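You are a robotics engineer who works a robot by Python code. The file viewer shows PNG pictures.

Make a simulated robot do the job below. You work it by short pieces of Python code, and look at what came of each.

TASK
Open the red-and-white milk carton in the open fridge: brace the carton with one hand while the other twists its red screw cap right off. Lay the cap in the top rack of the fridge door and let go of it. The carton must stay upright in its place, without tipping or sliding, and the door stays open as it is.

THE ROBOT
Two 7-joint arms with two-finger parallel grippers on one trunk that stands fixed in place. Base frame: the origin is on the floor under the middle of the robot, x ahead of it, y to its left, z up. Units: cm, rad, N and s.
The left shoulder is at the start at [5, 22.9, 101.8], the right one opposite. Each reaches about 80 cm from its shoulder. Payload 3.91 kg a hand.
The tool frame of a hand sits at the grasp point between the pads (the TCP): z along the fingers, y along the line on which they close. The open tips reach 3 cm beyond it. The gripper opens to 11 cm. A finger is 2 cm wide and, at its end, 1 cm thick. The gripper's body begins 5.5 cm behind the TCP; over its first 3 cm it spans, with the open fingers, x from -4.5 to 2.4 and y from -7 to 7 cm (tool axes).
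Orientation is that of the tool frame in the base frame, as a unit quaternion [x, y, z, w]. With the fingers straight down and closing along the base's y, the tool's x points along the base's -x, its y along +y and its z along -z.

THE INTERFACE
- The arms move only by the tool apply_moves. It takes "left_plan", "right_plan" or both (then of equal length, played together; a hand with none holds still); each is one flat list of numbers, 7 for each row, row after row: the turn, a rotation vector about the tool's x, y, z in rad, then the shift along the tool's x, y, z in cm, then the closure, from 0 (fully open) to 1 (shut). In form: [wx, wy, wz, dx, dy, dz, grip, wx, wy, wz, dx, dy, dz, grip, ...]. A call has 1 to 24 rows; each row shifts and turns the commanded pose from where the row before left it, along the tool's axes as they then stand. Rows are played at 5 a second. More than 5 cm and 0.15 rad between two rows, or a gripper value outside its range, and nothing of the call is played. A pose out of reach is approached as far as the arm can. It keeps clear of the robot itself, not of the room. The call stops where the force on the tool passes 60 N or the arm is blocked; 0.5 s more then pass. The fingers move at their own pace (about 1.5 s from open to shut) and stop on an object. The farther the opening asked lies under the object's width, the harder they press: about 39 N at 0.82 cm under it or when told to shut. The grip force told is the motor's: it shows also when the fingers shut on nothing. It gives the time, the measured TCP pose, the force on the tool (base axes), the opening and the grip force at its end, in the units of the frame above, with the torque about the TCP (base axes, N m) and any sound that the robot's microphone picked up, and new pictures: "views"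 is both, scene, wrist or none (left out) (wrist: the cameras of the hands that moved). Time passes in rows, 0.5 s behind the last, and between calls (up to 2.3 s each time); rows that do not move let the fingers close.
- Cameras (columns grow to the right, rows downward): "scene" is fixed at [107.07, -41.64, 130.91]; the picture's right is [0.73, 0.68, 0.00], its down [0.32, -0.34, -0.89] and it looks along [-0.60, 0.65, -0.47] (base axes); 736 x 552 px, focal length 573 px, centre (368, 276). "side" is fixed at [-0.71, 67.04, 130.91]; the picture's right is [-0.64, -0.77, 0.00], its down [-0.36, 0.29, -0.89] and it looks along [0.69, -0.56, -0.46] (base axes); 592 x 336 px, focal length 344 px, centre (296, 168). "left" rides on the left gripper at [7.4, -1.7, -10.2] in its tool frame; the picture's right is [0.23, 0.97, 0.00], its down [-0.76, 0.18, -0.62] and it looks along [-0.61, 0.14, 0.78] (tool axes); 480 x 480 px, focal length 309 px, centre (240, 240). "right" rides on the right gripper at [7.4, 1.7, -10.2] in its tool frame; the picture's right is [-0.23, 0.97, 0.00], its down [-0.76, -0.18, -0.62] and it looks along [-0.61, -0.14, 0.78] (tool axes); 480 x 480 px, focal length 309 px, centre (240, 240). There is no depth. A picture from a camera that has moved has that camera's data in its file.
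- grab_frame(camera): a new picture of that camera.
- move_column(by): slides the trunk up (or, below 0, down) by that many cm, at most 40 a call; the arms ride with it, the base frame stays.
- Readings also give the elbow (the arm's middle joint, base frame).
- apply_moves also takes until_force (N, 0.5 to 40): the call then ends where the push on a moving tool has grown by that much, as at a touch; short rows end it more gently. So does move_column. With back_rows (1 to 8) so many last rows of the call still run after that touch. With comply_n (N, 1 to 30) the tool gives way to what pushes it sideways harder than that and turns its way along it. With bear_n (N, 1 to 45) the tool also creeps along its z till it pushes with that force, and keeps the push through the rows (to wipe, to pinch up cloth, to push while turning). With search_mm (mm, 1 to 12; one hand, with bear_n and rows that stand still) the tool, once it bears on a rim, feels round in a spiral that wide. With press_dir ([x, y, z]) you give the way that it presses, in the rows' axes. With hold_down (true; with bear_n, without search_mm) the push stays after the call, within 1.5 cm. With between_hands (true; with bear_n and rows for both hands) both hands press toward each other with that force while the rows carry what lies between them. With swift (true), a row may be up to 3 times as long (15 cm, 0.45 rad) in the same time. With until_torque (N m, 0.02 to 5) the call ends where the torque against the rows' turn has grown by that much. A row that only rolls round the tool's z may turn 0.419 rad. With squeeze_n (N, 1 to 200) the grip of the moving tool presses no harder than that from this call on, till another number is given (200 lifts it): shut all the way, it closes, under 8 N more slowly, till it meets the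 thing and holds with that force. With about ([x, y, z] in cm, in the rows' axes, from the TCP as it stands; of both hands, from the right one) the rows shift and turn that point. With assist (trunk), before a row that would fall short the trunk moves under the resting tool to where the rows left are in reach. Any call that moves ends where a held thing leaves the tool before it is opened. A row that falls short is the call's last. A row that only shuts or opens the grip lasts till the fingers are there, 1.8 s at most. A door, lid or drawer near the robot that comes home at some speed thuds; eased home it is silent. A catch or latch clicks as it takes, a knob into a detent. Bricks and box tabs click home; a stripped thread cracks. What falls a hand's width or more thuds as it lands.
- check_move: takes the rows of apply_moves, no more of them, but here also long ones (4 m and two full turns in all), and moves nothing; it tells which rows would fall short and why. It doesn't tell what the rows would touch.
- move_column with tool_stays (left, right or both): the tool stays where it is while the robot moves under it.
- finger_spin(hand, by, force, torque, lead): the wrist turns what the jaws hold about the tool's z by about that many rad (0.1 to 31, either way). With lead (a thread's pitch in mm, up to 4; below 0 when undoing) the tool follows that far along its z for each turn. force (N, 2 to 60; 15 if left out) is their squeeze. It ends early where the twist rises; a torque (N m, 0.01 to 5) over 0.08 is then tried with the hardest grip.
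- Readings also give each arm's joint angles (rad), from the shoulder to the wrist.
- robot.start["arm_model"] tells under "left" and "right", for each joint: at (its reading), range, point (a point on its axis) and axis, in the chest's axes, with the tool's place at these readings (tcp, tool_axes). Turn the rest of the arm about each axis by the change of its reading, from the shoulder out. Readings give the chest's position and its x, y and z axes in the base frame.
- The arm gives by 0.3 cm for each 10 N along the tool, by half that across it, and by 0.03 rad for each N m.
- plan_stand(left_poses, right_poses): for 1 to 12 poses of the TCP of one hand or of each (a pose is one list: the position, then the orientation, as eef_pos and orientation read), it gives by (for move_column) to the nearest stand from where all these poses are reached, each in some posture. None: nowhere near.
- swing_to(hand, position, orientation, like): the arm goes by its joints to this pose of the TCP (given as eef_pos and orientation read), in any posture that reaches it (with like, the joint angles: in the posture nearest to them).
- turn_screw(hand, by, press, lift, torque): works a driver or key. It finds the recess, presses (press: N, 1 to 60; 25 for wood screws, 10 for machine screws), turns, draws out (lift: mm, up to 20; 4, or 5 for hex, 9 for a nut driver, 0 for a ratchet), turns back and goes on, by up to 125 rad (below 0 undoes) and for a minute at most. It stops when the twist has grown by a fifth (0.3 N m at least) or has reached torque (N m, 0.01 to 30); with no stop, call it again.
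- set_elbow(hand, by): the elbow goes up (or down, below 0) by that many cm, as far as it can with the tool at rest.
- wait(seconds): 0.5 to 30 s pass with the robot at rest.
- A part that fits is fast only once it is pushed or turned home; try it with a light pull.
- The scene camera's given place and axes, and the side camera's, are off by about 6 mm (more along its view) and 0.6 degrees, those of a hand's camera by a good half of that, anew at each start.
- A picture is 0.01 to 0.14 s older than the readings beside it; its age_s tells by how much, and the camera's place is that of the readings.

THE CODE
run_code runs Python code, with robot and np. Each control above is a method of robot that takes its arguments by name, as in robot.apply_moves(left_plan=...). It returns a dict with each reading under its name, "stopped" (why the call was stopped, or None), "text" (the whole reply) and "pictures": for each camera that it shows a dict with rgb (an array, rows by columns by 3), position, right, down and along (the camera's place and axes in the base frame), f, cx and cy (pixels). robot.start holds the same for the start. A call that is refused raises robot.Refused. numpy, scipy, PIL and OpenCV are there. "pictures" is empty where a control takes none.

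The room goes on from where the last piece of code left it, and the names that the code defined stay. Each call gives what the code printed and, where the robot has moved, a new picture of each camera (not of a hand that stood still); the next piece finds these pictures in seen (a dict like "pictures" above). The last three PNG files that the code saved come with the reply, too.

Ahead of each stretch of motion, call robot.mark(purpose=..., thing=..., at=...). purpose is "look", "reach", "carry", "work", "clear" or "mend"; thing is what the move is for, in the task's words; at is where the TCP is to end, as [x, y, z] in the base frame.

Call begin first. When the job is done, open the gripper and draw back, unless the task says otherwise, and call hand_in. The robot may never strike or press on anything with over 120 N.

Request:
begin()

```text
The code runs in /workdir/runs/start0.
time: 0.0
left_eef_pos: [31.84, 26.92, 114.45]
left_orientation: [-0.002, 1.0, 0.0, 0.001]
left_wrist_force: [-0.2, -0.6, 0.7]
left_torque: [0.0, -0.01, -0.03]
left_opening: 10.99
left_grip_force: 0.0
left_joint angles: [-0.159, 2.311, 0.831, 1.772, -0.689, 1.864, -2.412]
left_elbow: [9.85, 44.74, 123.23]
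right_eef_pos: [47.75, -5.93, 114.57]
right_orientation: [0.0, 1.0, 0.001, 0.001]
right_wrist_force: [-1.0, -0.1, 0.3]
right_torque: [-0.05, 0.0, 0.0]
right_opening: 11.02
right_grip_force: 0.1
right_joint angles: [2.197, 0.164, -1.541, 0.967, -1.103, 2.011, -2.224]
right_elbow: [30.25, -26.02, 120.21]
trunk travel left (down, up): [-23.8, 26.5]
chest position: [-0.02, 0.04, 101.72]
chest axes: [[1.0, 0.0004, 0.0], [-0.0004, 1.0, 0.0], [0.0, 0.0, 1.0]]
at 0 s; pictures: scene, right, left, side
```

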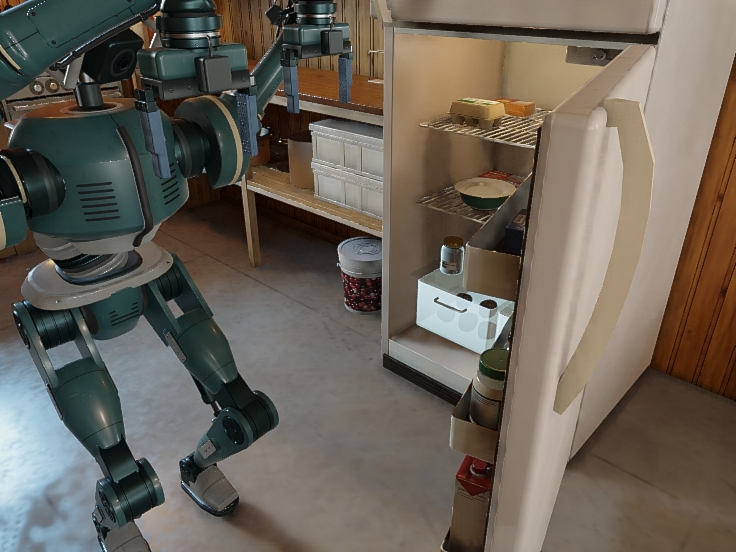

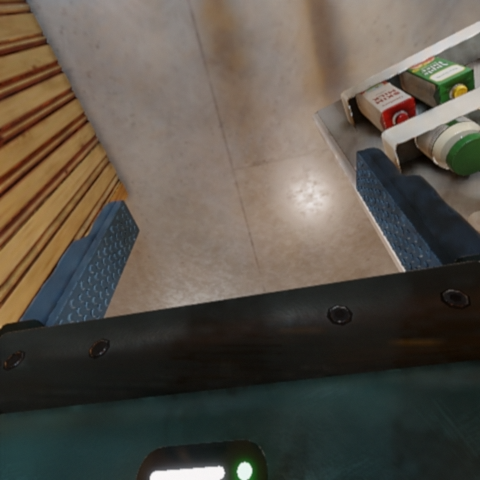

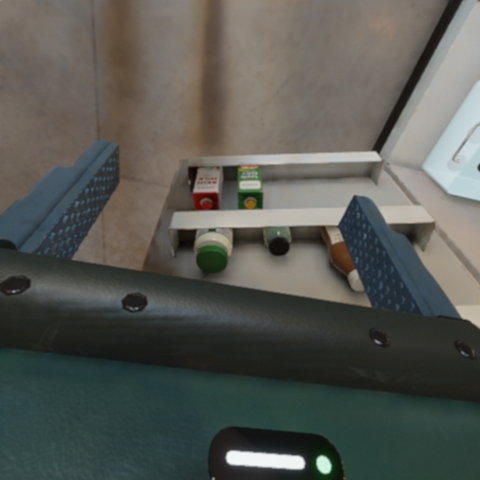

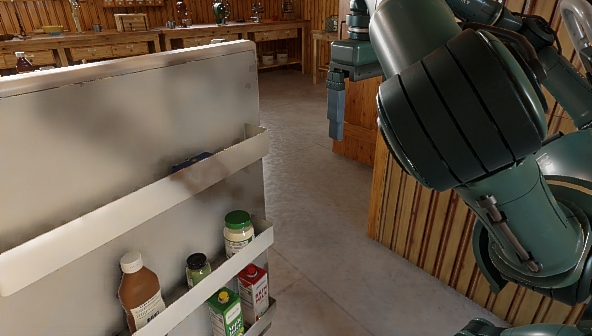

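```python
from PIL import Image
import json
S=robot.start
print(S.keys())
for k,v in S['pictures'].items():
    print(k,{a:(b if a!='rgb' else b.shape) for a,b in v.items()})
print(S['arm_model'])
def up(p,name,box=None,s=2):
    im=Image.fromarray(p['rgb'])
    if box: im=im.crop(box)
    im=im.resize((int(im.width*s),int(im.height*s)),Image.BICUBIC); im.save(name)
up(S['pictures']['scene'],'a.png',None,2)
up(S['pictures']['side'],'b.png',(0,0,360,336),4)
up(S['pictures']['left'],'c.png',(130,100,480,350),4)
```

```text
dict_keys(['stopped', 'text', 'time', 'left_eef_pos', 'left_orientation', 'left_wrist_force', 'left_torque', 'left_opening', 'left_grip_force', 'left_joint angles', 'left_elbow', 'right_eef_pos', 'right_orientation', 'right_wrist_force', 'right_torque', 'right_opening', 'right_grip_force', 'right_joint angles', 'right_elbow', 'trunk travel left (down, up)', 'chest position', 'chest axes', 'pictures', 'arm_model'])
scene {'position': array([107.07, -41.64, 130.91]), 'right': array([0.7342, 0.6789, 0.    ]), 'down': array([ 0.3158, -0.3416, -0.8852]), 'along': array([-0.601 ,  0.6499, -0.4652]), 'f': 572.7, 'cx': 368.0, 'cy': 276.0, 'age_s': 0.078, 'rgb': (552, 736, 3)}
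right {'position': array([ 40.32,  -4.22, 124.71]), 'right': array([0.2278, 0.9737, 0.0027]), 'down': array([ 0.7612, -0.1798,  0.6231]), 'along': array([ 0.6072, -0.1399, -0.7821]), 'f': 309.2, 'cx': 240.0, 'cy': 240.0, 'age_s': 0.052, 'rgb': (480, 480, 3)}
left {'position': array([ 24.19,  25.31, 124.61]), 'right': array([-0.2287,  0.9735, -0.0013]), 'down': array([0.7606, 0.1796, 0.6239]), 'along': array([ 0.6076,  0.1418, -0.7815]), 'f': 309.2, 'cx': 240.0, 'cy': 240.0, 'age_s': 0.037, 'rgb': (480, 480, 3)}
side {'position': array([ -0.71,  67.04, 130.91]), 'right': array([-0.635 , -0.7725,  0.    ]), 'down': array([-0.357 ,  0.2934, -0.8868]), 'along': array([ 0.6851, -0.5631, -0.4621]), 'f': 343.8, 'cx': 296.0, 'cy': 168.0, 'age_s': 0.053, 'rgb': (336, 592, 3)}
{'left': {'at': [-0.15882, 2.31134, 0.83165, 1.77151, -0.68871, 1.86454, -2.41274], 'range': [[-1.15192, 2.96706], [-0.40143, 2.56563], [-2.56563, 2.56563], [0.03491, 2.51327], [-2.86234, 2.86234], [-2.00713, 2.00713], [-3.00197, 3.00197]], 'point': [[5.0, 16.46, 0.0], [5.0, 22.9, 0.0], [5.99, 29.76, 6.2], [9.81, 44.78, 21.52], [17.18, 39.93, 25.78], [31.77, 26.96, 31.71], [31.78, 26.96, 26.21]], 'axis': [[0.0, -1.0, 0.0], [0.9874, 0.0, -0.1582], [-0.1067, -0.7381, -0.6662], [0.6511, 0.4545, -0.6079], [-0.7151, 0.6357, -0.2906], [0.6643, 0.7474, 0.0004], [-0.0011, 0.0005, 1.0]], 'slides': [False, False, False, False, False, False, False], 'tcp': [31.79, 26.95, 12.71], 'tool_axes': [[-1.0, -0.0022, -0.0011], [-0.0022, 1.0, -0.0005], [0.0011, -0.0005, -1.0]]}, 'right': {'at': [2.19719, 0.16476, -1.54165, 0.96639, -1.1034, 2.00992, -2.22337], 'range': [[-1.15192, 2.96706], [-0.40143, 2.56563], [-2.56563, 2.56563], [0.03491, 2.51327], [-2.86234, 2.86234], [-2.00713, 2.00713], [-3.00197, 3.00197]], 'point': [[5.0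, -16.46, 0.0], [5.0, -22.9, 0.0], [12.43, -24.43, 5.38], [30.0, -26.01, 18.17], [36.46, -20.51, 23.09], [47.67, -5.86, 31.8], [47.68, -5.85, 26.3]], 'axis': [[0.0, -1.0, 0.0], [0.5863, 0.0, -0.8101], [0.7991, -0.1641, 0.5783], [-0.5899, -0.0288, 0.8069], [0.5493, 0.7181, 0.4273], [-0.7941, 0.6078, -0.0005], [0.0018, 0.0015, -1.0]], 'slides': [False, False, False, False, False, False, False], 'tcp': [47.7, -5.83, 12.8], 'tool_axes': [[-1.0, 0.0007, -0.0018], [0.0007, 1.0, 0.0015], [0.0018, 0.0015, -1.0]]}}
at 0 s; pictures: a.png, b.png, c.png
```

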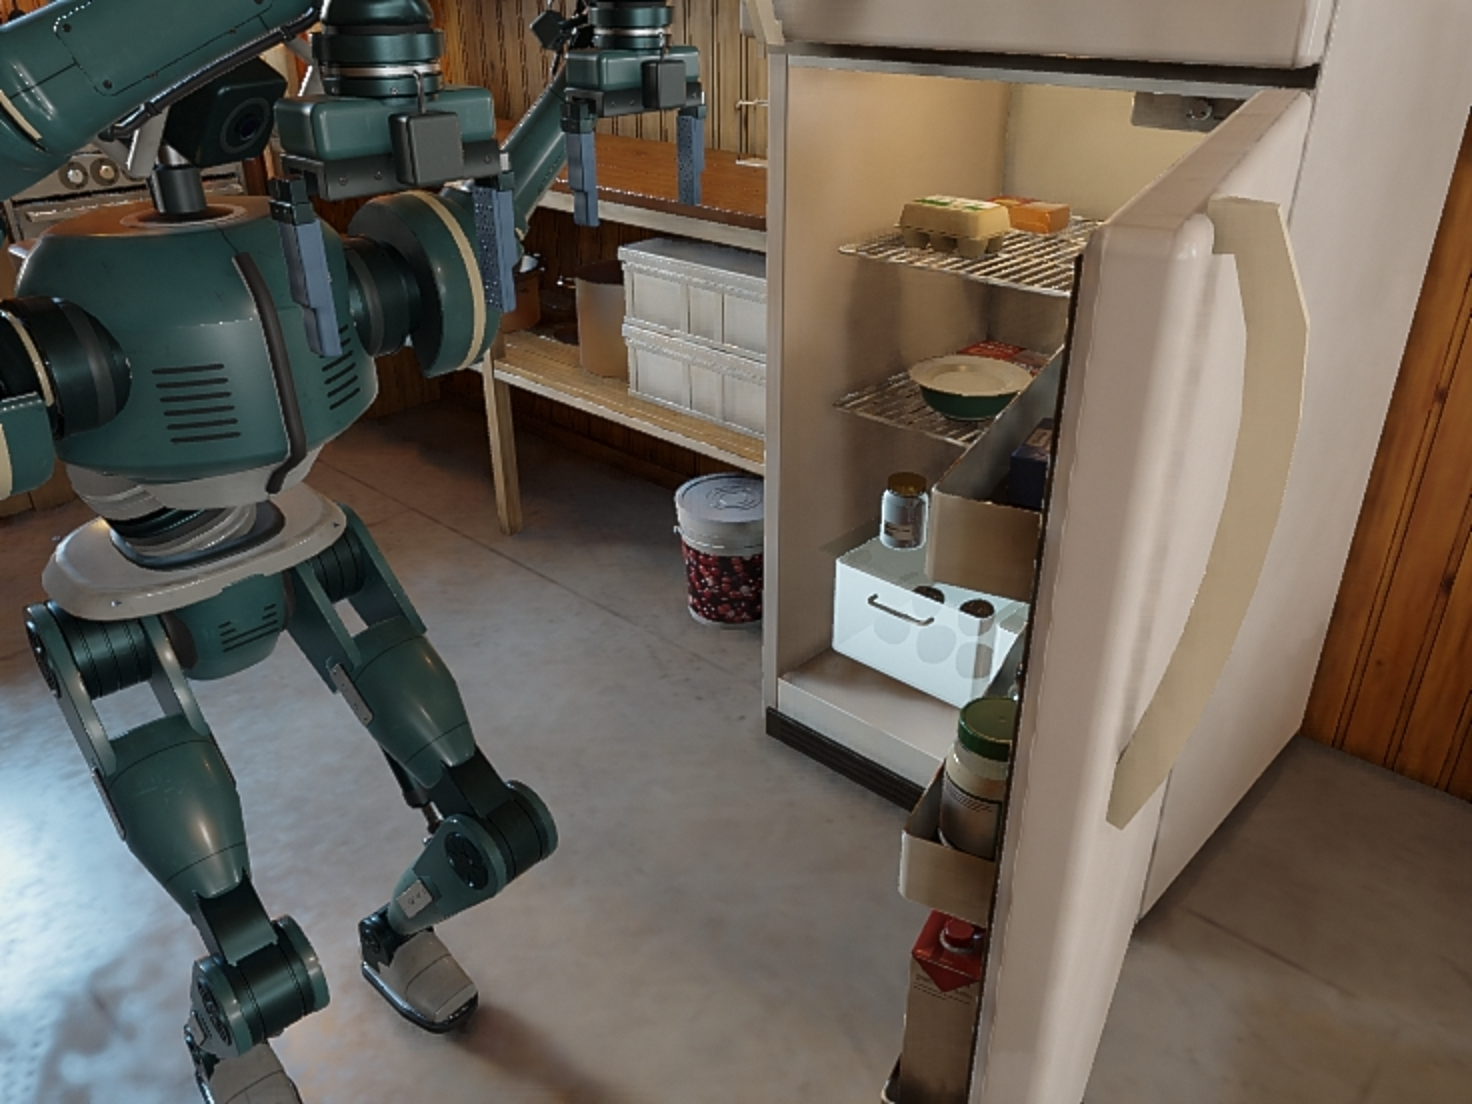

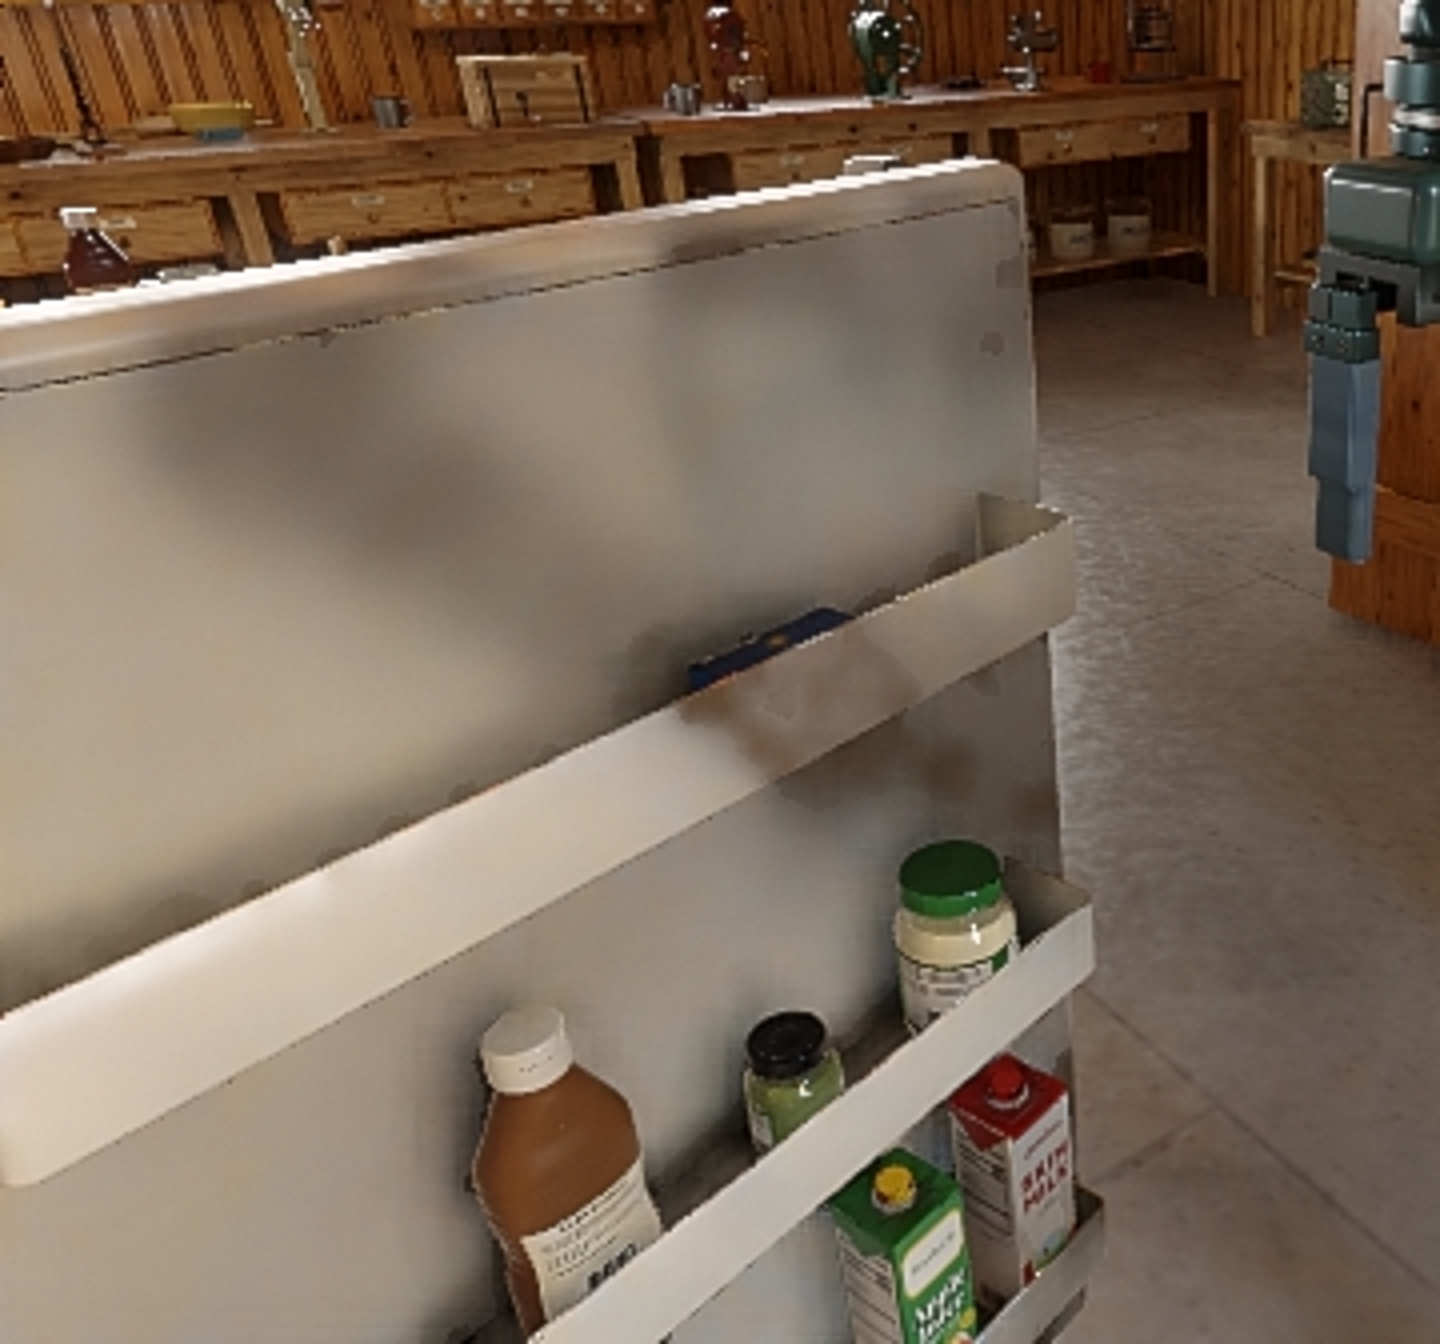

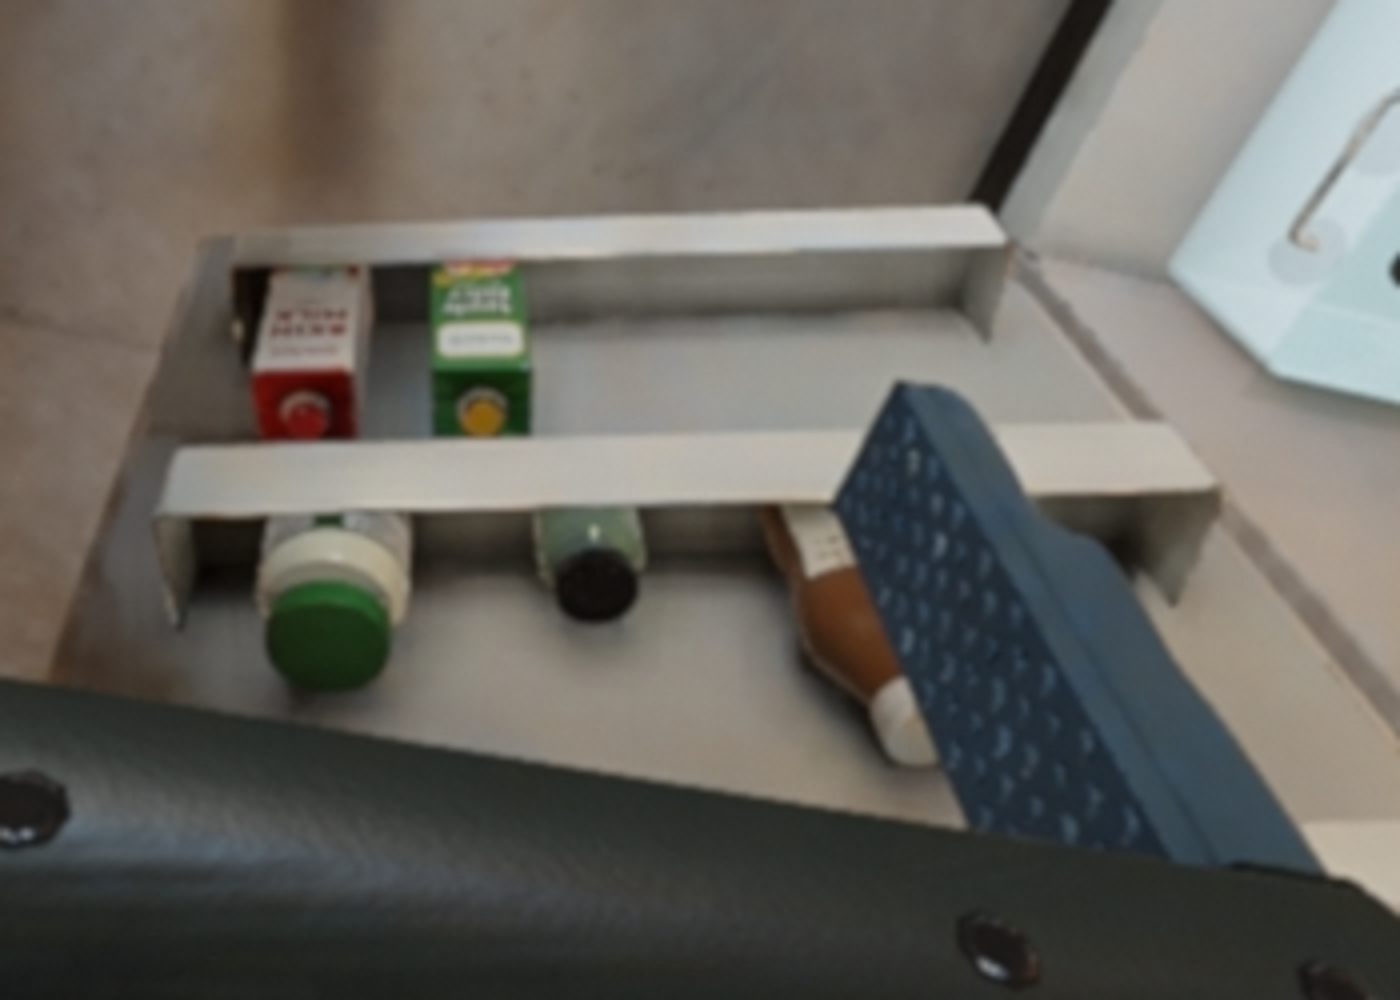

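```python
from PIL import ImageDraw
def crop(p,name,box,s=8,grid=10,pts=None):
    im=Image.fromarray(p['rgb']).crop(box)
    im=im.resize((int(im.width*s),int(im.height*s)),Image.BICUBIC)
    d=ImageDraw.Draw(im)
    if grid:
        for x in range((box[0]//grid+1)*grid,box[2],grid):
            X=(x-box[0])*s; d.line([(X,0),(X,8)],fill=(255,255,0)); d.text((X+2,8),str(x),fill=(255,255,0))
            for y in range((box[1]//grid+1)*grid,box[3],grid):
                Y=(y-box[1])*s; d.ellipse([X-1,Y-1,X+1,Y+1],fill=(0,255,255))
        for y in range((box[1]//grid+1)*grid,box[3],grid):
            Y=(y-box[1])*s; d.line([(0,Y),(8,Y)],fill=(255,255,0)); d.text((10,Y-4),str(y),fill=(255,255,0))
    if pts is not None:
        for q in pts:
            u,v=proj(p,q); X=(u-box[0])*s;Y=(v-box[1])*s
            d.ellipse([X-3,Y-3,X+3,Y+3],outline=(255,0,255))
    im.save(name)
def ray(p,u,v):
    d=p['along']+p['right']*(u-p['cx'])/p['f']+p['down']*(v-p['cy'])/p['f']
    return np.array(p['position'],float),d/np.linalg.norm(d)
def proj(p,q):
    r=np.array(q,float)-p['position']; z=r@p['along']
    return np.array([p['cx']+p['f']*(r@p['right'])/z,p['cy']+p['f']*(r@p['down'])/z])
def tri(obs):
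    A=np.zeros((3,3));b=np.zeros(3)
    for p,u,v in obs:
        o,d=ray(p,u,v);M=np.eye(3)-np.outer(d,d);A+=M;b+=M@o
    x=np.linalg.solve(A,b)
    return x,[np.round(proj(p,x)-[u,v],1) for p,u,v in obs]
P0=S['pictures']
crop(P0['scene'],'a.png',(420,330,540,552),6)
crop(P0['side'],'b.png',(180,190,300,336),8)
crop(P0['right'],'c.png',(310,10,480,190),7)
```

```text
at 0 s; pictures: a.png, b.png, c.png
```

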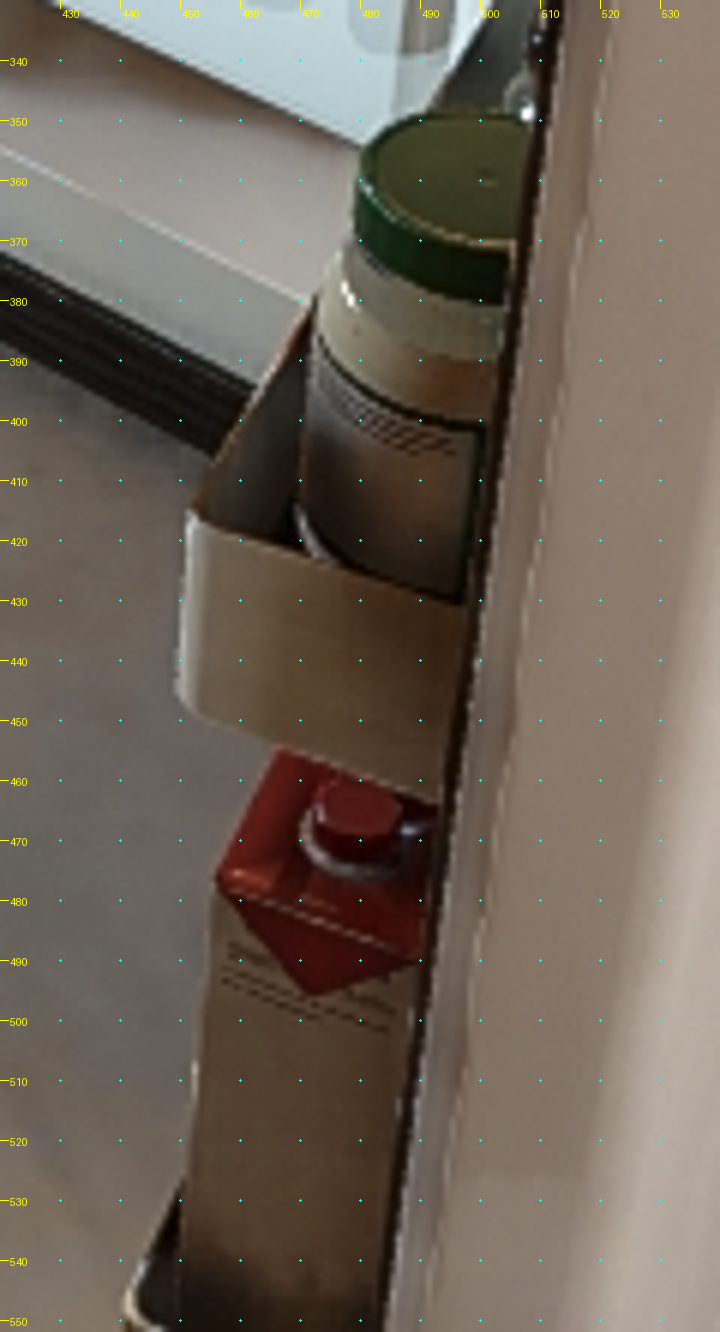

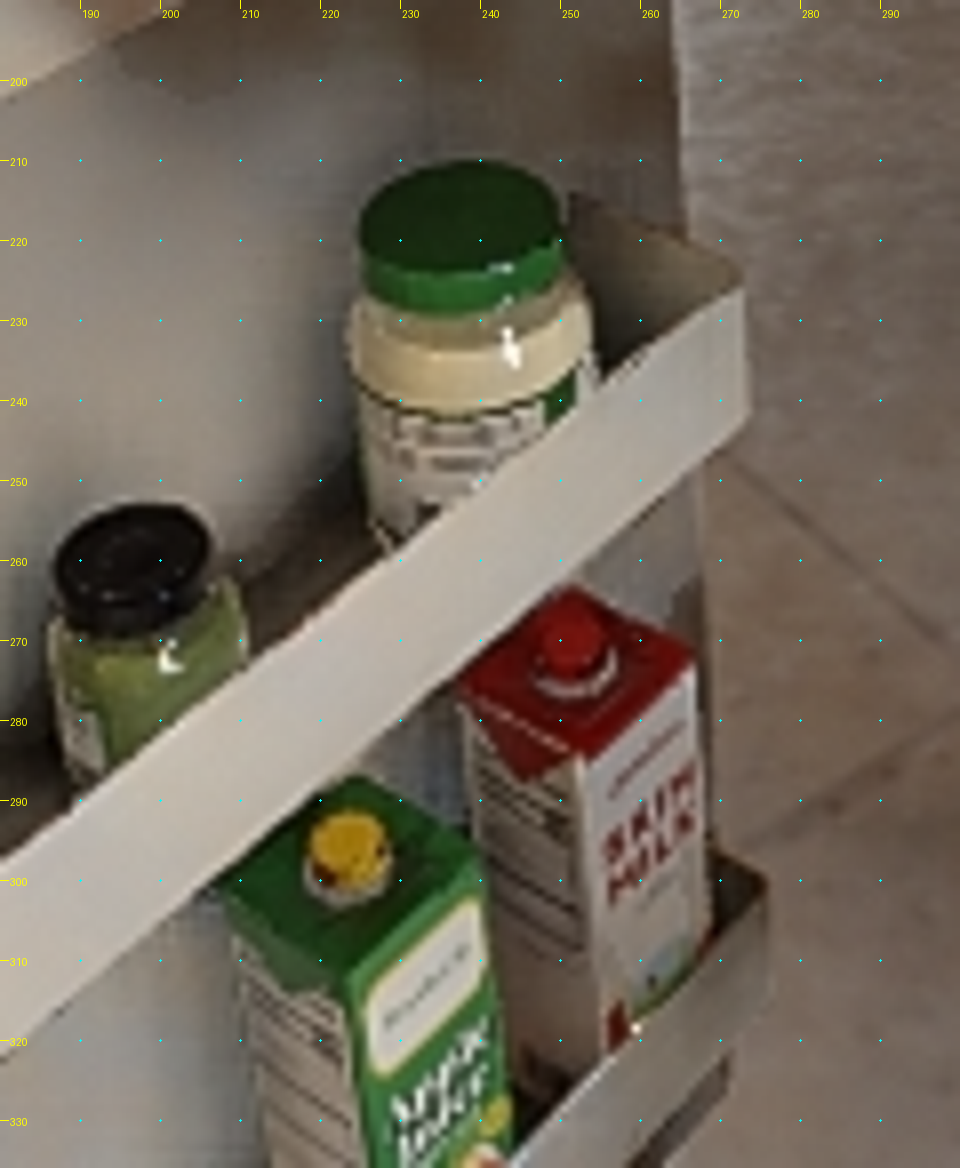

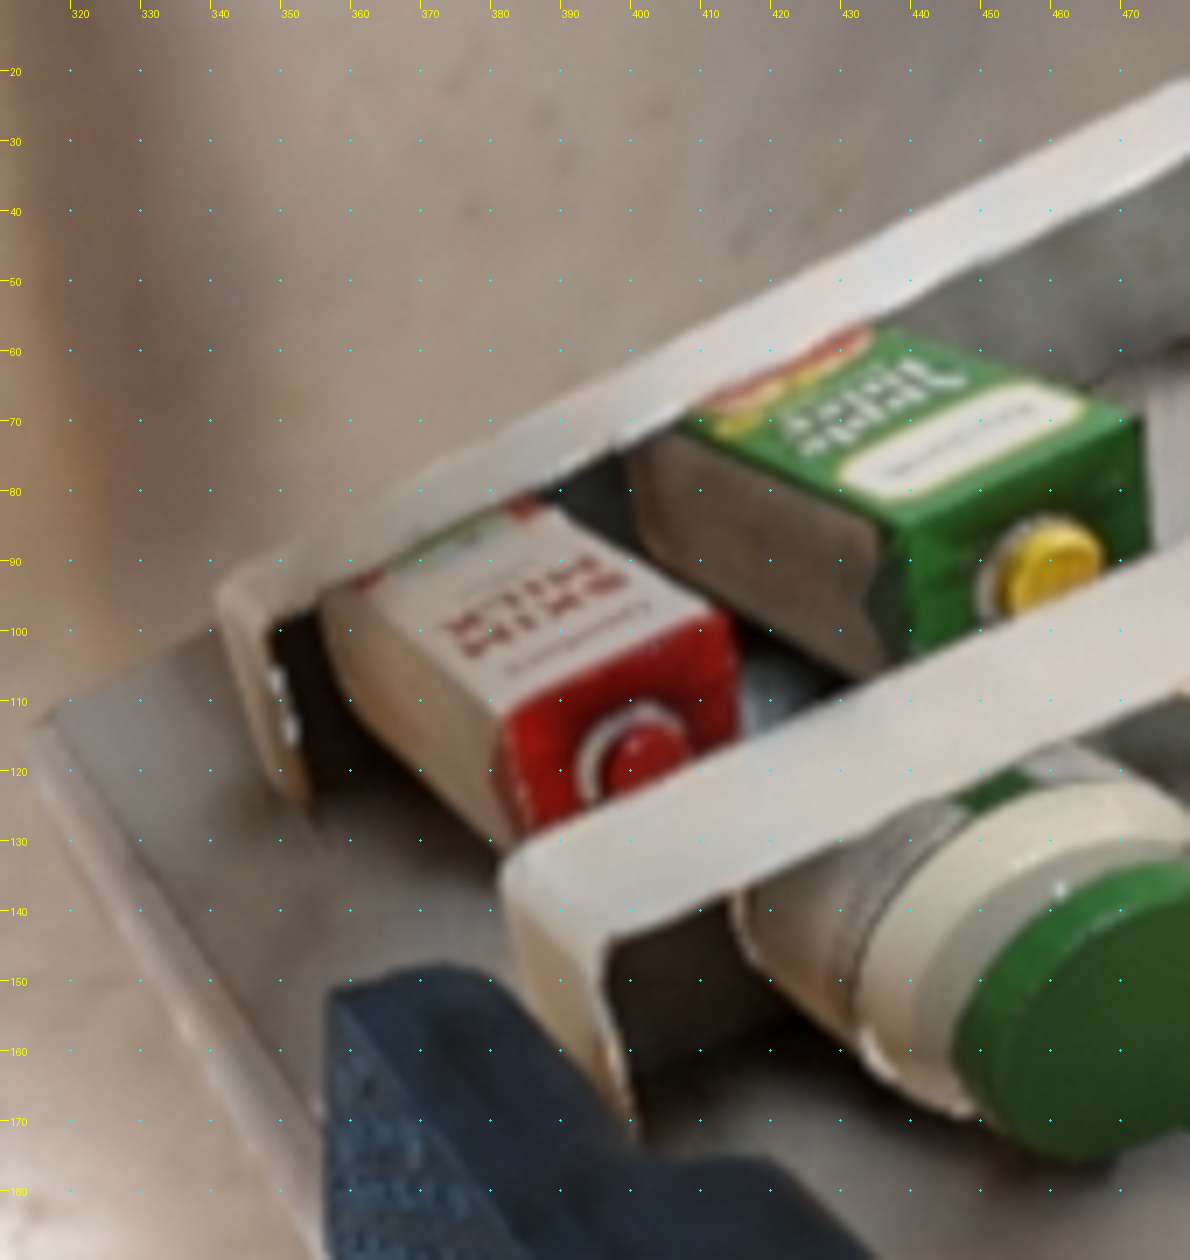

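```python
crop(P0['left'],'a.png',(160,140,300,280),8)
crop(P0['left'],'b.png',(340,130,480,280),7)
crop(P0['scene'],'c.png',(440,90,640,330),5)
```

```text
at 0 s; pictures: a.png, b.png, c.png
```

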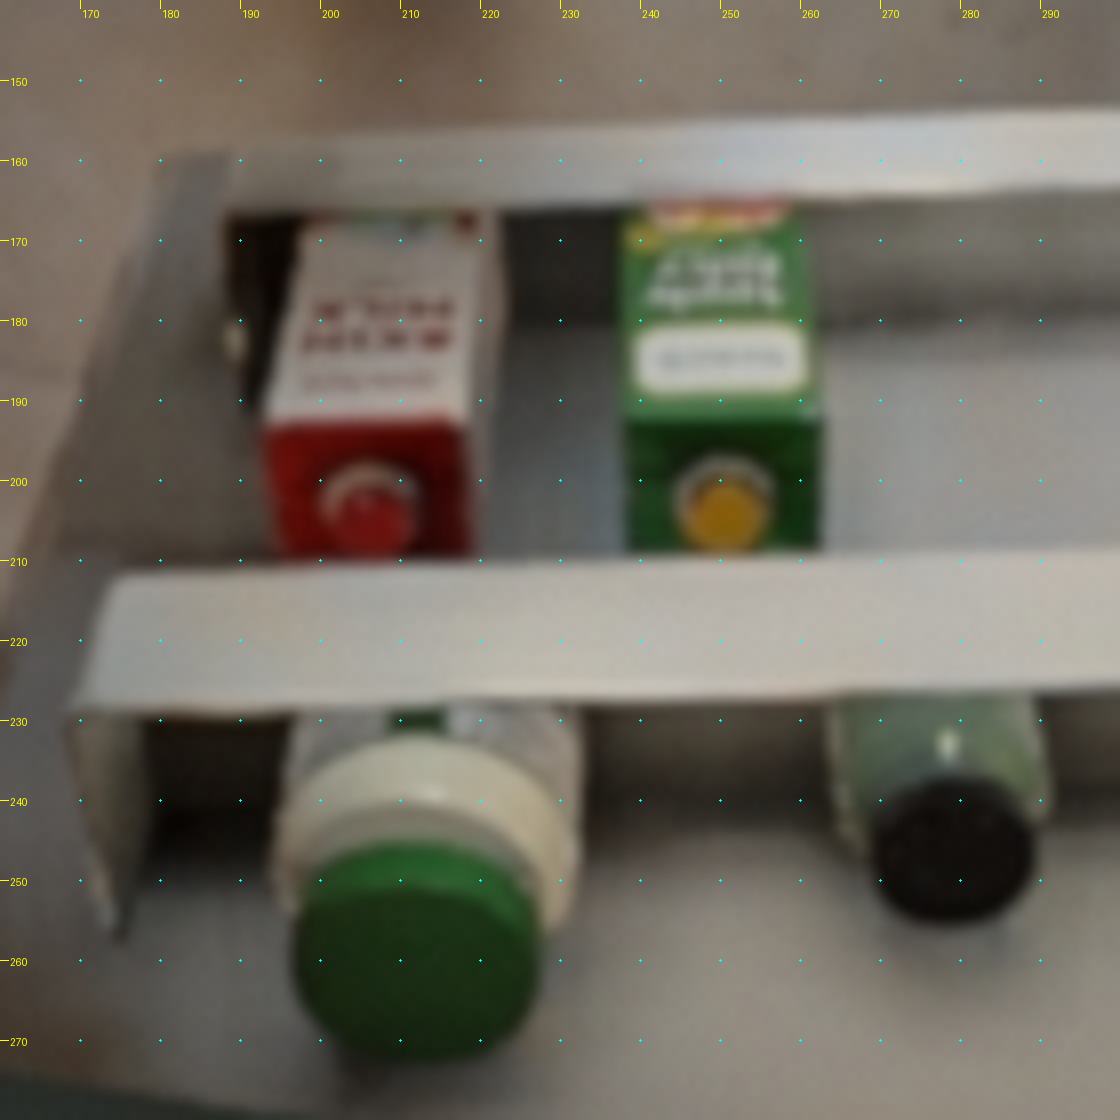

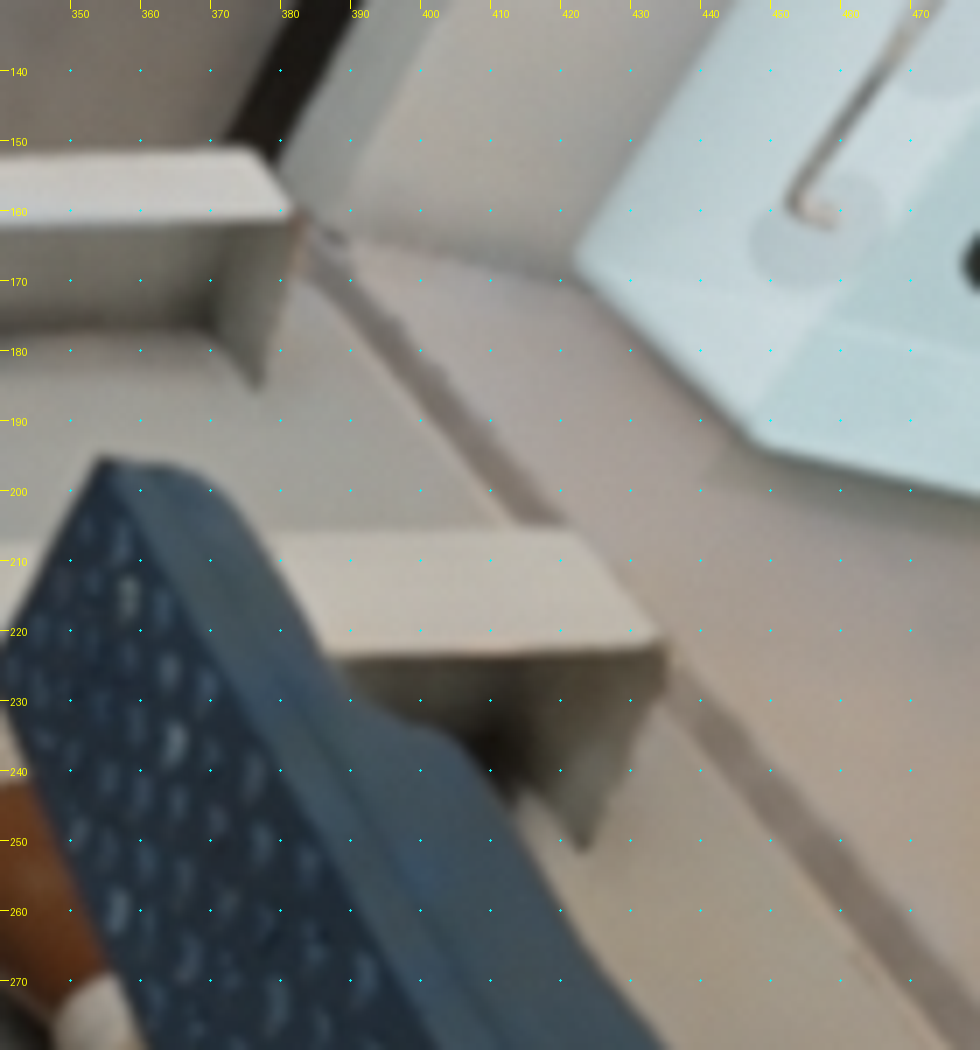

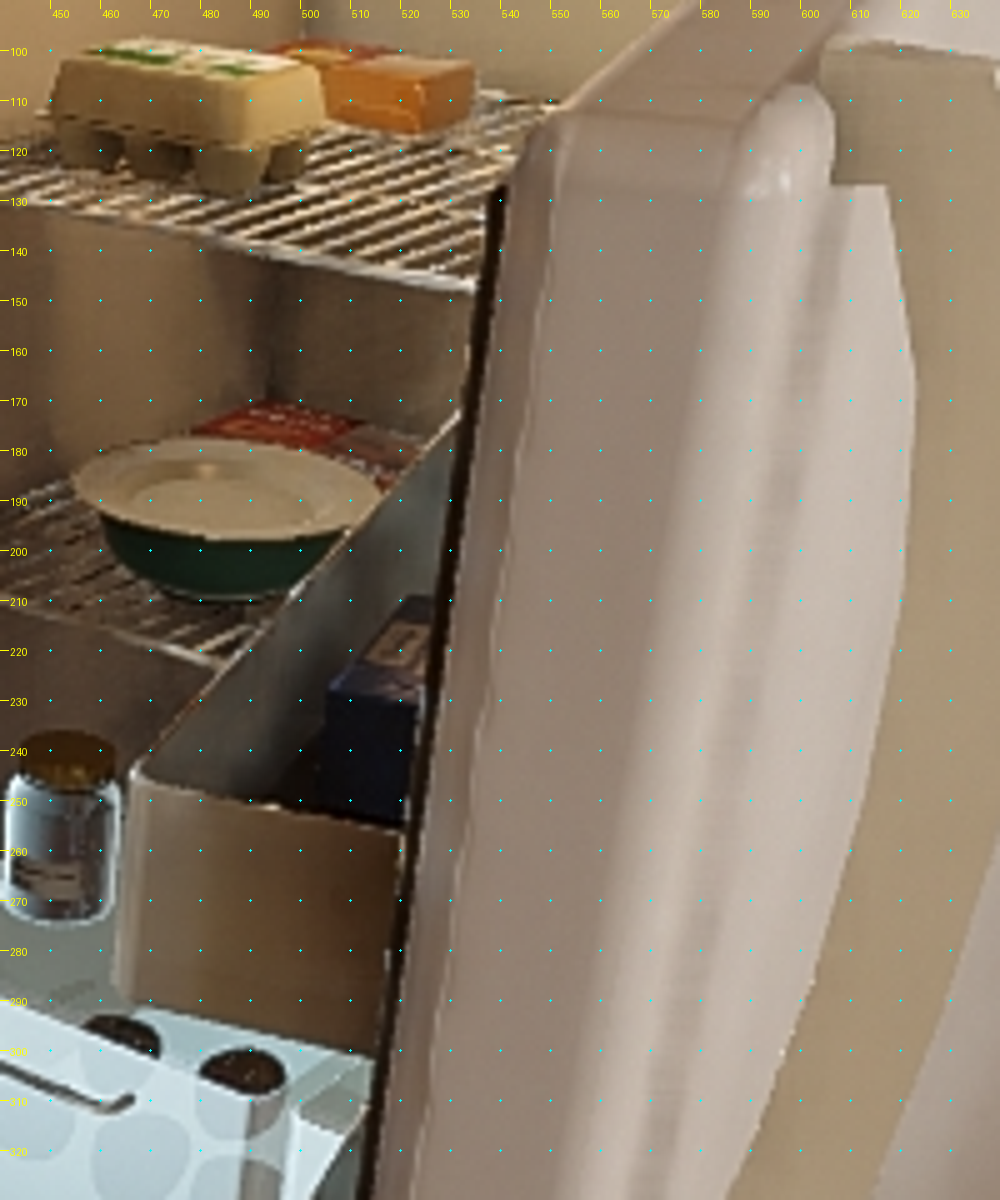

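```python
np.set_printoptions(precision=2,suppress=True,linewidth=160)
sc,sd,L0,R0=P0['scene'],P0['side'],P0['left'],P0['right']
OBS={
'captop':[(sc,479.7,464),(sd,251.3,269),(L0,206.5,206),(R0,403.2,119.3)],
'cart_front_free':[(sc,456,476.5),(sd,266.7,272),(L0,193,193.3),(R0,381.8,111.5)],
'cart_front_hinge':[(sd,253,284.3),(L0,218,192.5),(R0,413,97.3)],
'mid_top_front_free':[(sc,451.5,415.5),(sd,273,225),(L0,168.5,229),(R0,395.5,145)],
'mid_bot_front_free':[(sc,450,447),(sd,273.8,241.5),(L0,174,212),(R0,381.5,133.5)],
'mid_top_back_free':[(sd,251,214.3),(L0,174.7,257.5),(R0,401,173)],
'bot_top_front_free':[(sc,441,546),(sd,276,300.5),(L0,187.5,166.5),(R0,348,99.5)],
'mayo':[(sc,499.5,360),(sd,237.3,217),(L0,212,261.5)],
'yellow':[(sd,223.7,295.5),(L0,251,205),(R0,461,91.5)],
'top_top_front_free':[(sc,466.5,244),(sd,268,129.5)],
'top_bot_front_free':[(sc,463.5,290),(sd,268.7,153)],
'green_front_free':[(sd,239.7,296.7),(L0,238,192.3),(R0,438.5,85)],
'green_front_hinge':[(sd,223.7,311),(L0,262.7,192.3),(R0,473,70)],
}
X={}
for k,o in OBS.items():
    x,e=tri(o);X[k]=x;print(k,x,e)
def onz(p,u,v,z):
    o,d=ray(p,u,v);return o+d*(z-o[2])/d[2]
print(onz(L0,435,222,X['mid_top_front_free'][2]),onz(L0,423,252,X['mid_top_front_free'][2]))
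print(onz(L0,383,161,X['bot_top_front_free'][2]),onz(L0,377,186,X['bot_top_front_free'][2]))
print(onz(sd,0,255,X['top_top_front_free'][2]),onz(sd,245,123,X['top_top_front_free'][2]))
```

```text
captop [70.45 26.8  53.31] [array([-2.4,  0.4]), array([-0.5,  0.3]), array([0.3, 0.8]), array([0.1, 0.5])]
cart_front_free [68.2  22.73 51.58] [array([-2.9,  1.2]), array([-0.8, -0.6]), array([0.7, 0.2]), array([0.6, 0.2])]
cart_front_hinge [66.29 28.99 51.82] [array([-0.5, -0.3]), array([-0.2,  0.1]), array([-0.3, -0.8])]
mid_top_front_free [68.59 19.27 68.21] [array([-1.8,  1. ]), array([-0.6, -1. ]), array([ 1.2, -0. ]), array([-0.3, -0.3])]
mid_bot_front_free [68.71 19.2  61.53] [array([-2.7,  1.2]), array([-0.8, -0.2]), array([0.3, 1. ]), array([ 0.5, -0.7])]
mid_top_back_free [76.1  21.37 68.32] [array([1.8, 0.8]), array([ 0.8, -2.4]), array([2.5, 4.9])]
bot_top_front_free [68.49 19.34 36.37] [array([-2.9,  1.7]), array([-0.7, -0.9]), array([1. , 0.5]), array([ 0.6, -0.6])]
mayo [70.46 29.81 74.56] [array([-0.7,  0.2]), array([-0.3, -0. ]), array([0. , 0.2])]
yellow [67.1  38.35 53.08] [array([-0.6, -0.6]), array([-0. , -0.6]), array([-0.2, -0.2])]
top_top_front_free [68.72 19.47 98.53] [array([-0.4,  0.2]), array([-0.2, -0.1])]
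top_bot_front_free [69.05 19.27 91.6 ] [array([-0.2,  0. ]), array([-0.1, -0. ])]
green_front_free [65.18 34.31 51.34] [array([-0.4, -0.4]), array([ 0.1, -0.2]), array([-0.4, -0.4])]
green_front_hinge [63.45 40.62 51.79] [array([-1. , -0.6]), array([-0.3, -0.1]), array([-0.5, -1.3])]
[53.06 76.65 68.21] [61.52 79.24 68.21]
[53.01 76.5  36.37] [61.17 78.96 36.37]
[53.13 75.35 98.53] [76.58 21.48 98.53]
at 0 s; pictures: none, as the robot has not moved
```

```python
from scipy.spatial.transform import Rotation as Ro
def frame(yaw,pitch,roll=0):
    # z along heading yaw, pitched down by pitch (deg); roll 0 = camera (tool x) up
    y,p=np.radians([yaw,pitch])
    z=np.array([np.cos(y)*np.cos(p),np.sin(y)*np.cos(p),-np.sin(p)])
    x=np.array([np.cos(y)*np.sin(p),np.sin(y)*np.sin(p),np.cos(p)])
    M=np.c_[x,np.cross(z,x),z]
    return M@Ro.from_rotvec([0,0,np.radians(roll)]).as_matrix()
def pose(p,M): return [float(a) for a in p]+[float(a) for a in Ro.from_matrix(M).as_quat()]
import time
t=time.time()
print(robot.plan_stand(left_poses=[pose([70.4,26.8,52.8],frame(15,0))]))
print(robot.plan_stand(right_poses=[pose([70.4,26.8,52.8],frame(40,15))]))
print(robot.plan_stand(right_poses=[pose([68.4,26.3,45],frame(15,15))]))
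print(robot.plan_stand(right_poses=[pose([66,21,49],frame(35,20))]))
print(time.time()-t)
```

```text
{'stopped': None, 'text': 'by: -20.0', 'by': -20.0, 'pictures': {}}
{'stopped': None, 'text': 'by: None', 'by': None, 'pictures': {}}
{'stopped': None, 'text': 'by: None', 'by': None, 'pictures': {}}
{'stopped': None, 'text': 'by: None', 'by': None, 'pictures': {}}
0.6785774230957031
at 0 s; pictures: scene, side
```

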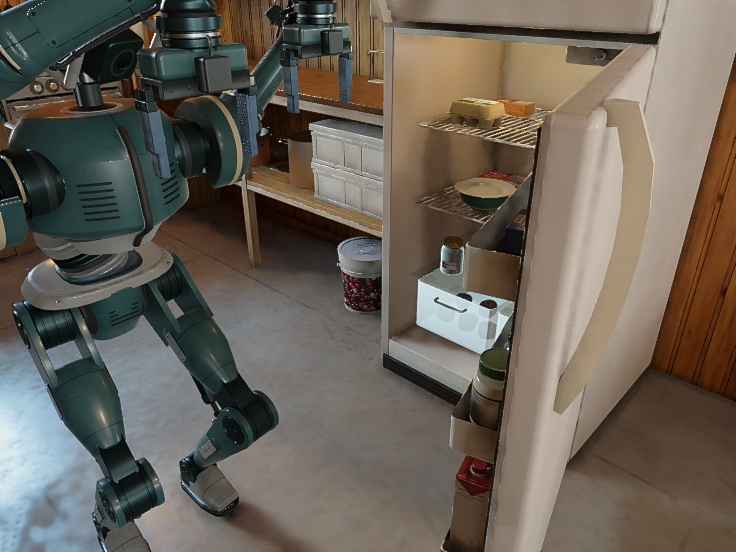

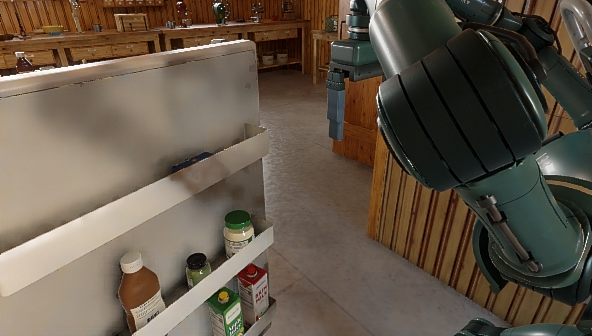

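```python
SR=np.array([5,-22.9,77.95])
tgt=np.array([68.2,22.7,51.0])
d=(tgt-SR);print(np.linalg.norm(d));d/=np.linalg.norm(d)
yaw=np.degrees(np.arctan2(d[1],d[0]));pit=-np.degrees(np.arcsin(d[2]));print(yaw,pit)
for r in [74,76,78,79,79.5,79.8,80,80.3,80.6,81,82,84]:
    print(r,[robot.plan_stand(right_poses=[pose(SR+r*d,frame(yaw,pit,ro))])['by'] for ro in (0,90,-90,180)])
```

```text
82.46152132964805
35.81116392264124 19.075820958888343
74 [-20.0, -20.0, -20.0, -20.0]
76 [None, None, None, None]
78 [None, None, None, None]
79 [None, None, None, None]
79.5 [None, None, None, None]
79.8 [None, None, None, None]
80 [None, None, None, None]
80.3 [None, None, None, None]
80.6 [None, None, None, None]
81 [None, None, None, None]
82 [None, None, None, None]
84 [None, None, None, None]
at 0 s; pictures: scene, side
```

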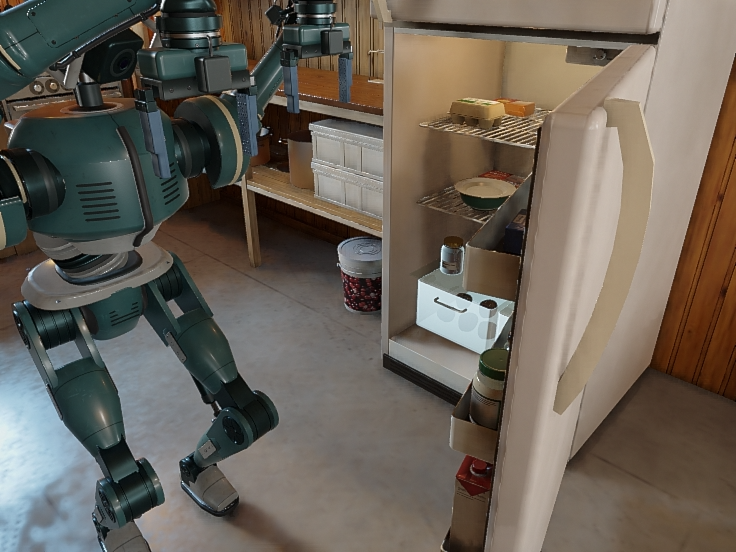

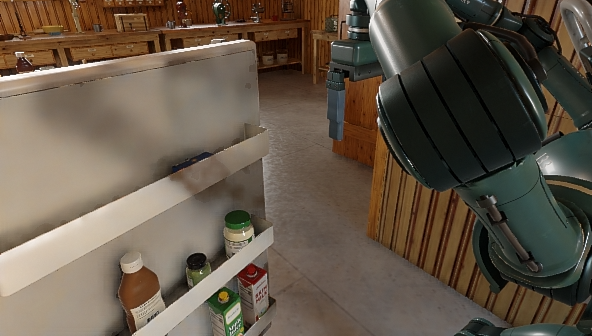

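```python
AM=S['arm_model']
def fk(hand,q,chest=np.array([0,0,101.75]),full=False):
    m=AM[hand];R=np.eye(3);t=np.zeros(3);pts=[];axs=[]
    for i in range(7):
        a=np.array(m['axis'][i]);a=a/np.linalg.norm(a);p=np.array(m['point'][i])
        pts.append(R@p+t+chest);axs.append(R@a)
        Ri=Ro.from_rotvec(a*(q[i]-m['at'][i])).as_matrix()
        t=R@(p-Ri@p)+t;R=R@Ri
    tcp=R@np.array(m['tcp'])+t+chest;M=R@np.array(m['tool_axes']).T
    return (tcp,M,np.array(pts),np.array(axs)) if full else (tcp,M)
def cur(r,h): return np.array(r[h+'_eef_pos'],float),Ro.from_quat(r[h+'_orientation']).as_matrix()
def row(p0,M0,p1,M1,g):
    return list(map(float,Ro.from_matrix(M0.T@M1).as_rotvec()))+list(map(float,M0.T@(np.array(p1)-p0)))+[float(g)]
pR,MR=cur(S,'right');pL,ML=cur(S,'left')
SR0=np.array([5,-22.9,101.75])
for r in [74,76,78,79,80,82]:
    for ro in (0,90):
        print(r,ro,robot.check_move(right_plan=row(pR,MR,SR0+r*d,frame(yaw+5,pit,ro),0))['text'])
```

```text
74 0 every row is in reach
74 90 right hand would fall short: row 1 (row 1: joint 5 at its end (1 is at the shoulder); short by 4.6 cm and 0.244 rad; another posture of the arm reaches the last pose; with assist the robot looks for a place from which the rows are in reach)
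76 0 every row is in reach
76 90 right hand would fall short: row 1 (row 1: joint 5 at its end (1 is at the shoulder); short by 4.4 cm and 0.227 rad; another posture of the arm reaches the last pose; with assist the robot looks for a place from which the rows are in reach)
78 0 every row is in reach
78 90 right hand would fall short: row 1 (row 1: joint 5 at its end (1 is at the shoulder); short by 4.2 cm and 0.209 rad; another posture of the arm reaches the last pose; with assist the robot looks for a place from which the rows are in reach)
79 0 every row is in reach
79 90 right hand would fall short: row 1 (row 1: joint 5, 7 at its end (1 is at the shoulder); short by 3.7 cm and 0.175 rad; another posture of the arm reaches the last pose; with assist the robot looks for a place from which the rows are in reach)
80 0 every row is in reach
80 90 right hand would fall short: row 1 (row 1: joint 5, 7 at its end (1 is at the shoulder); short by 3.4 cm and 0.157 rad; the last pose is in reach with the trunk moved by -5.0 cm; with assist the robot looks for a place from which the rows are in reach)
82 0 right hand would fall short: row 1 (row 1: joint 2 at its end (1 is at the shoulder); short by 2.7 cm and 0.122 rad; the last pose is in reach with the trunk moved by -10.0 cm; with assist the robot looks for a place from which the rows are in reach)
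82 90 right hand would fall short: row 1 (row 1: joint 2, 7 at its end (1 is at the shoulder); short by 3.0 cm and 0.14 rad; the last pose is in reach with the trunk moved by -10.0 cm; with assist the robot looks for a place from which the rows are in reach)
at 0 s; pictures: scene, side
```

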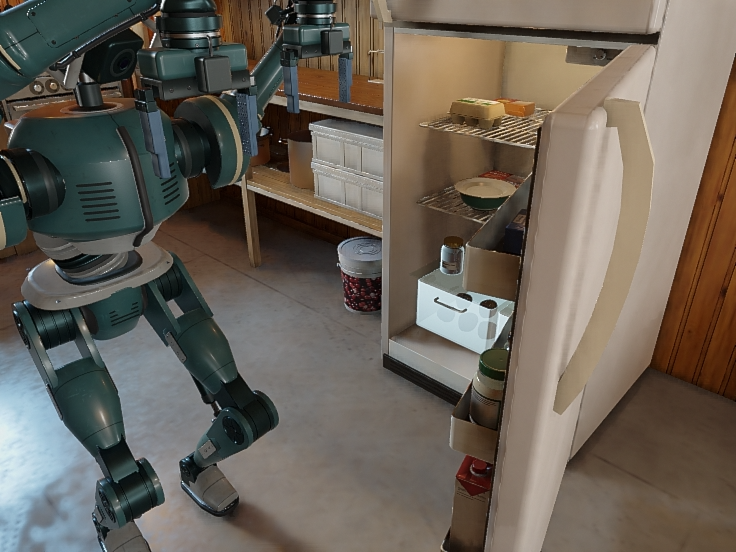

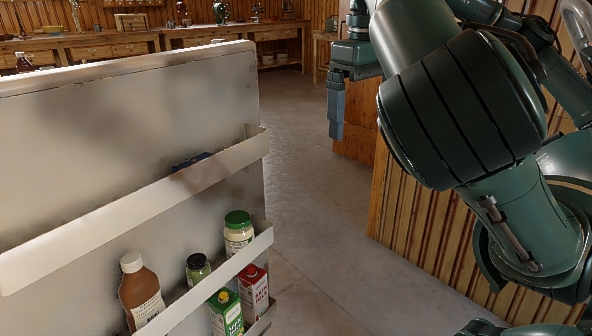

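```python
def avg(cam,n=6):
    fr=[robot.grab_frame(camera=cam) for _ in range(n)]
    fr=[f['pictures'][cam] for f in fr]
    p=dict(fr[-1]);p['rgb']=np.mean([f['rgb'].astype(float) for f in fr],0).round().astype(np.uint8);return p
def gam(p,g=0.6):
    q=dict(p);q['rgb']=(255*(p['rgb']/255.)**g).astype(np.uint8);return q
sc=avg('scene');sd=avg('side')
crop(gam(sc),'a.png',(110,0,280,190),7)
crop(gam(sc),'b.png',(250,0,380,125),9)
crop(gam(sd),'c.png',(310,0,420,150),8)
print(robot.grab_frame(camera='side').keys())
```

```text
dict_keys(['stopped', 'text', 'taken', 'pictures'])
at 0 s; pictures: a.png, b.png, c.png
```

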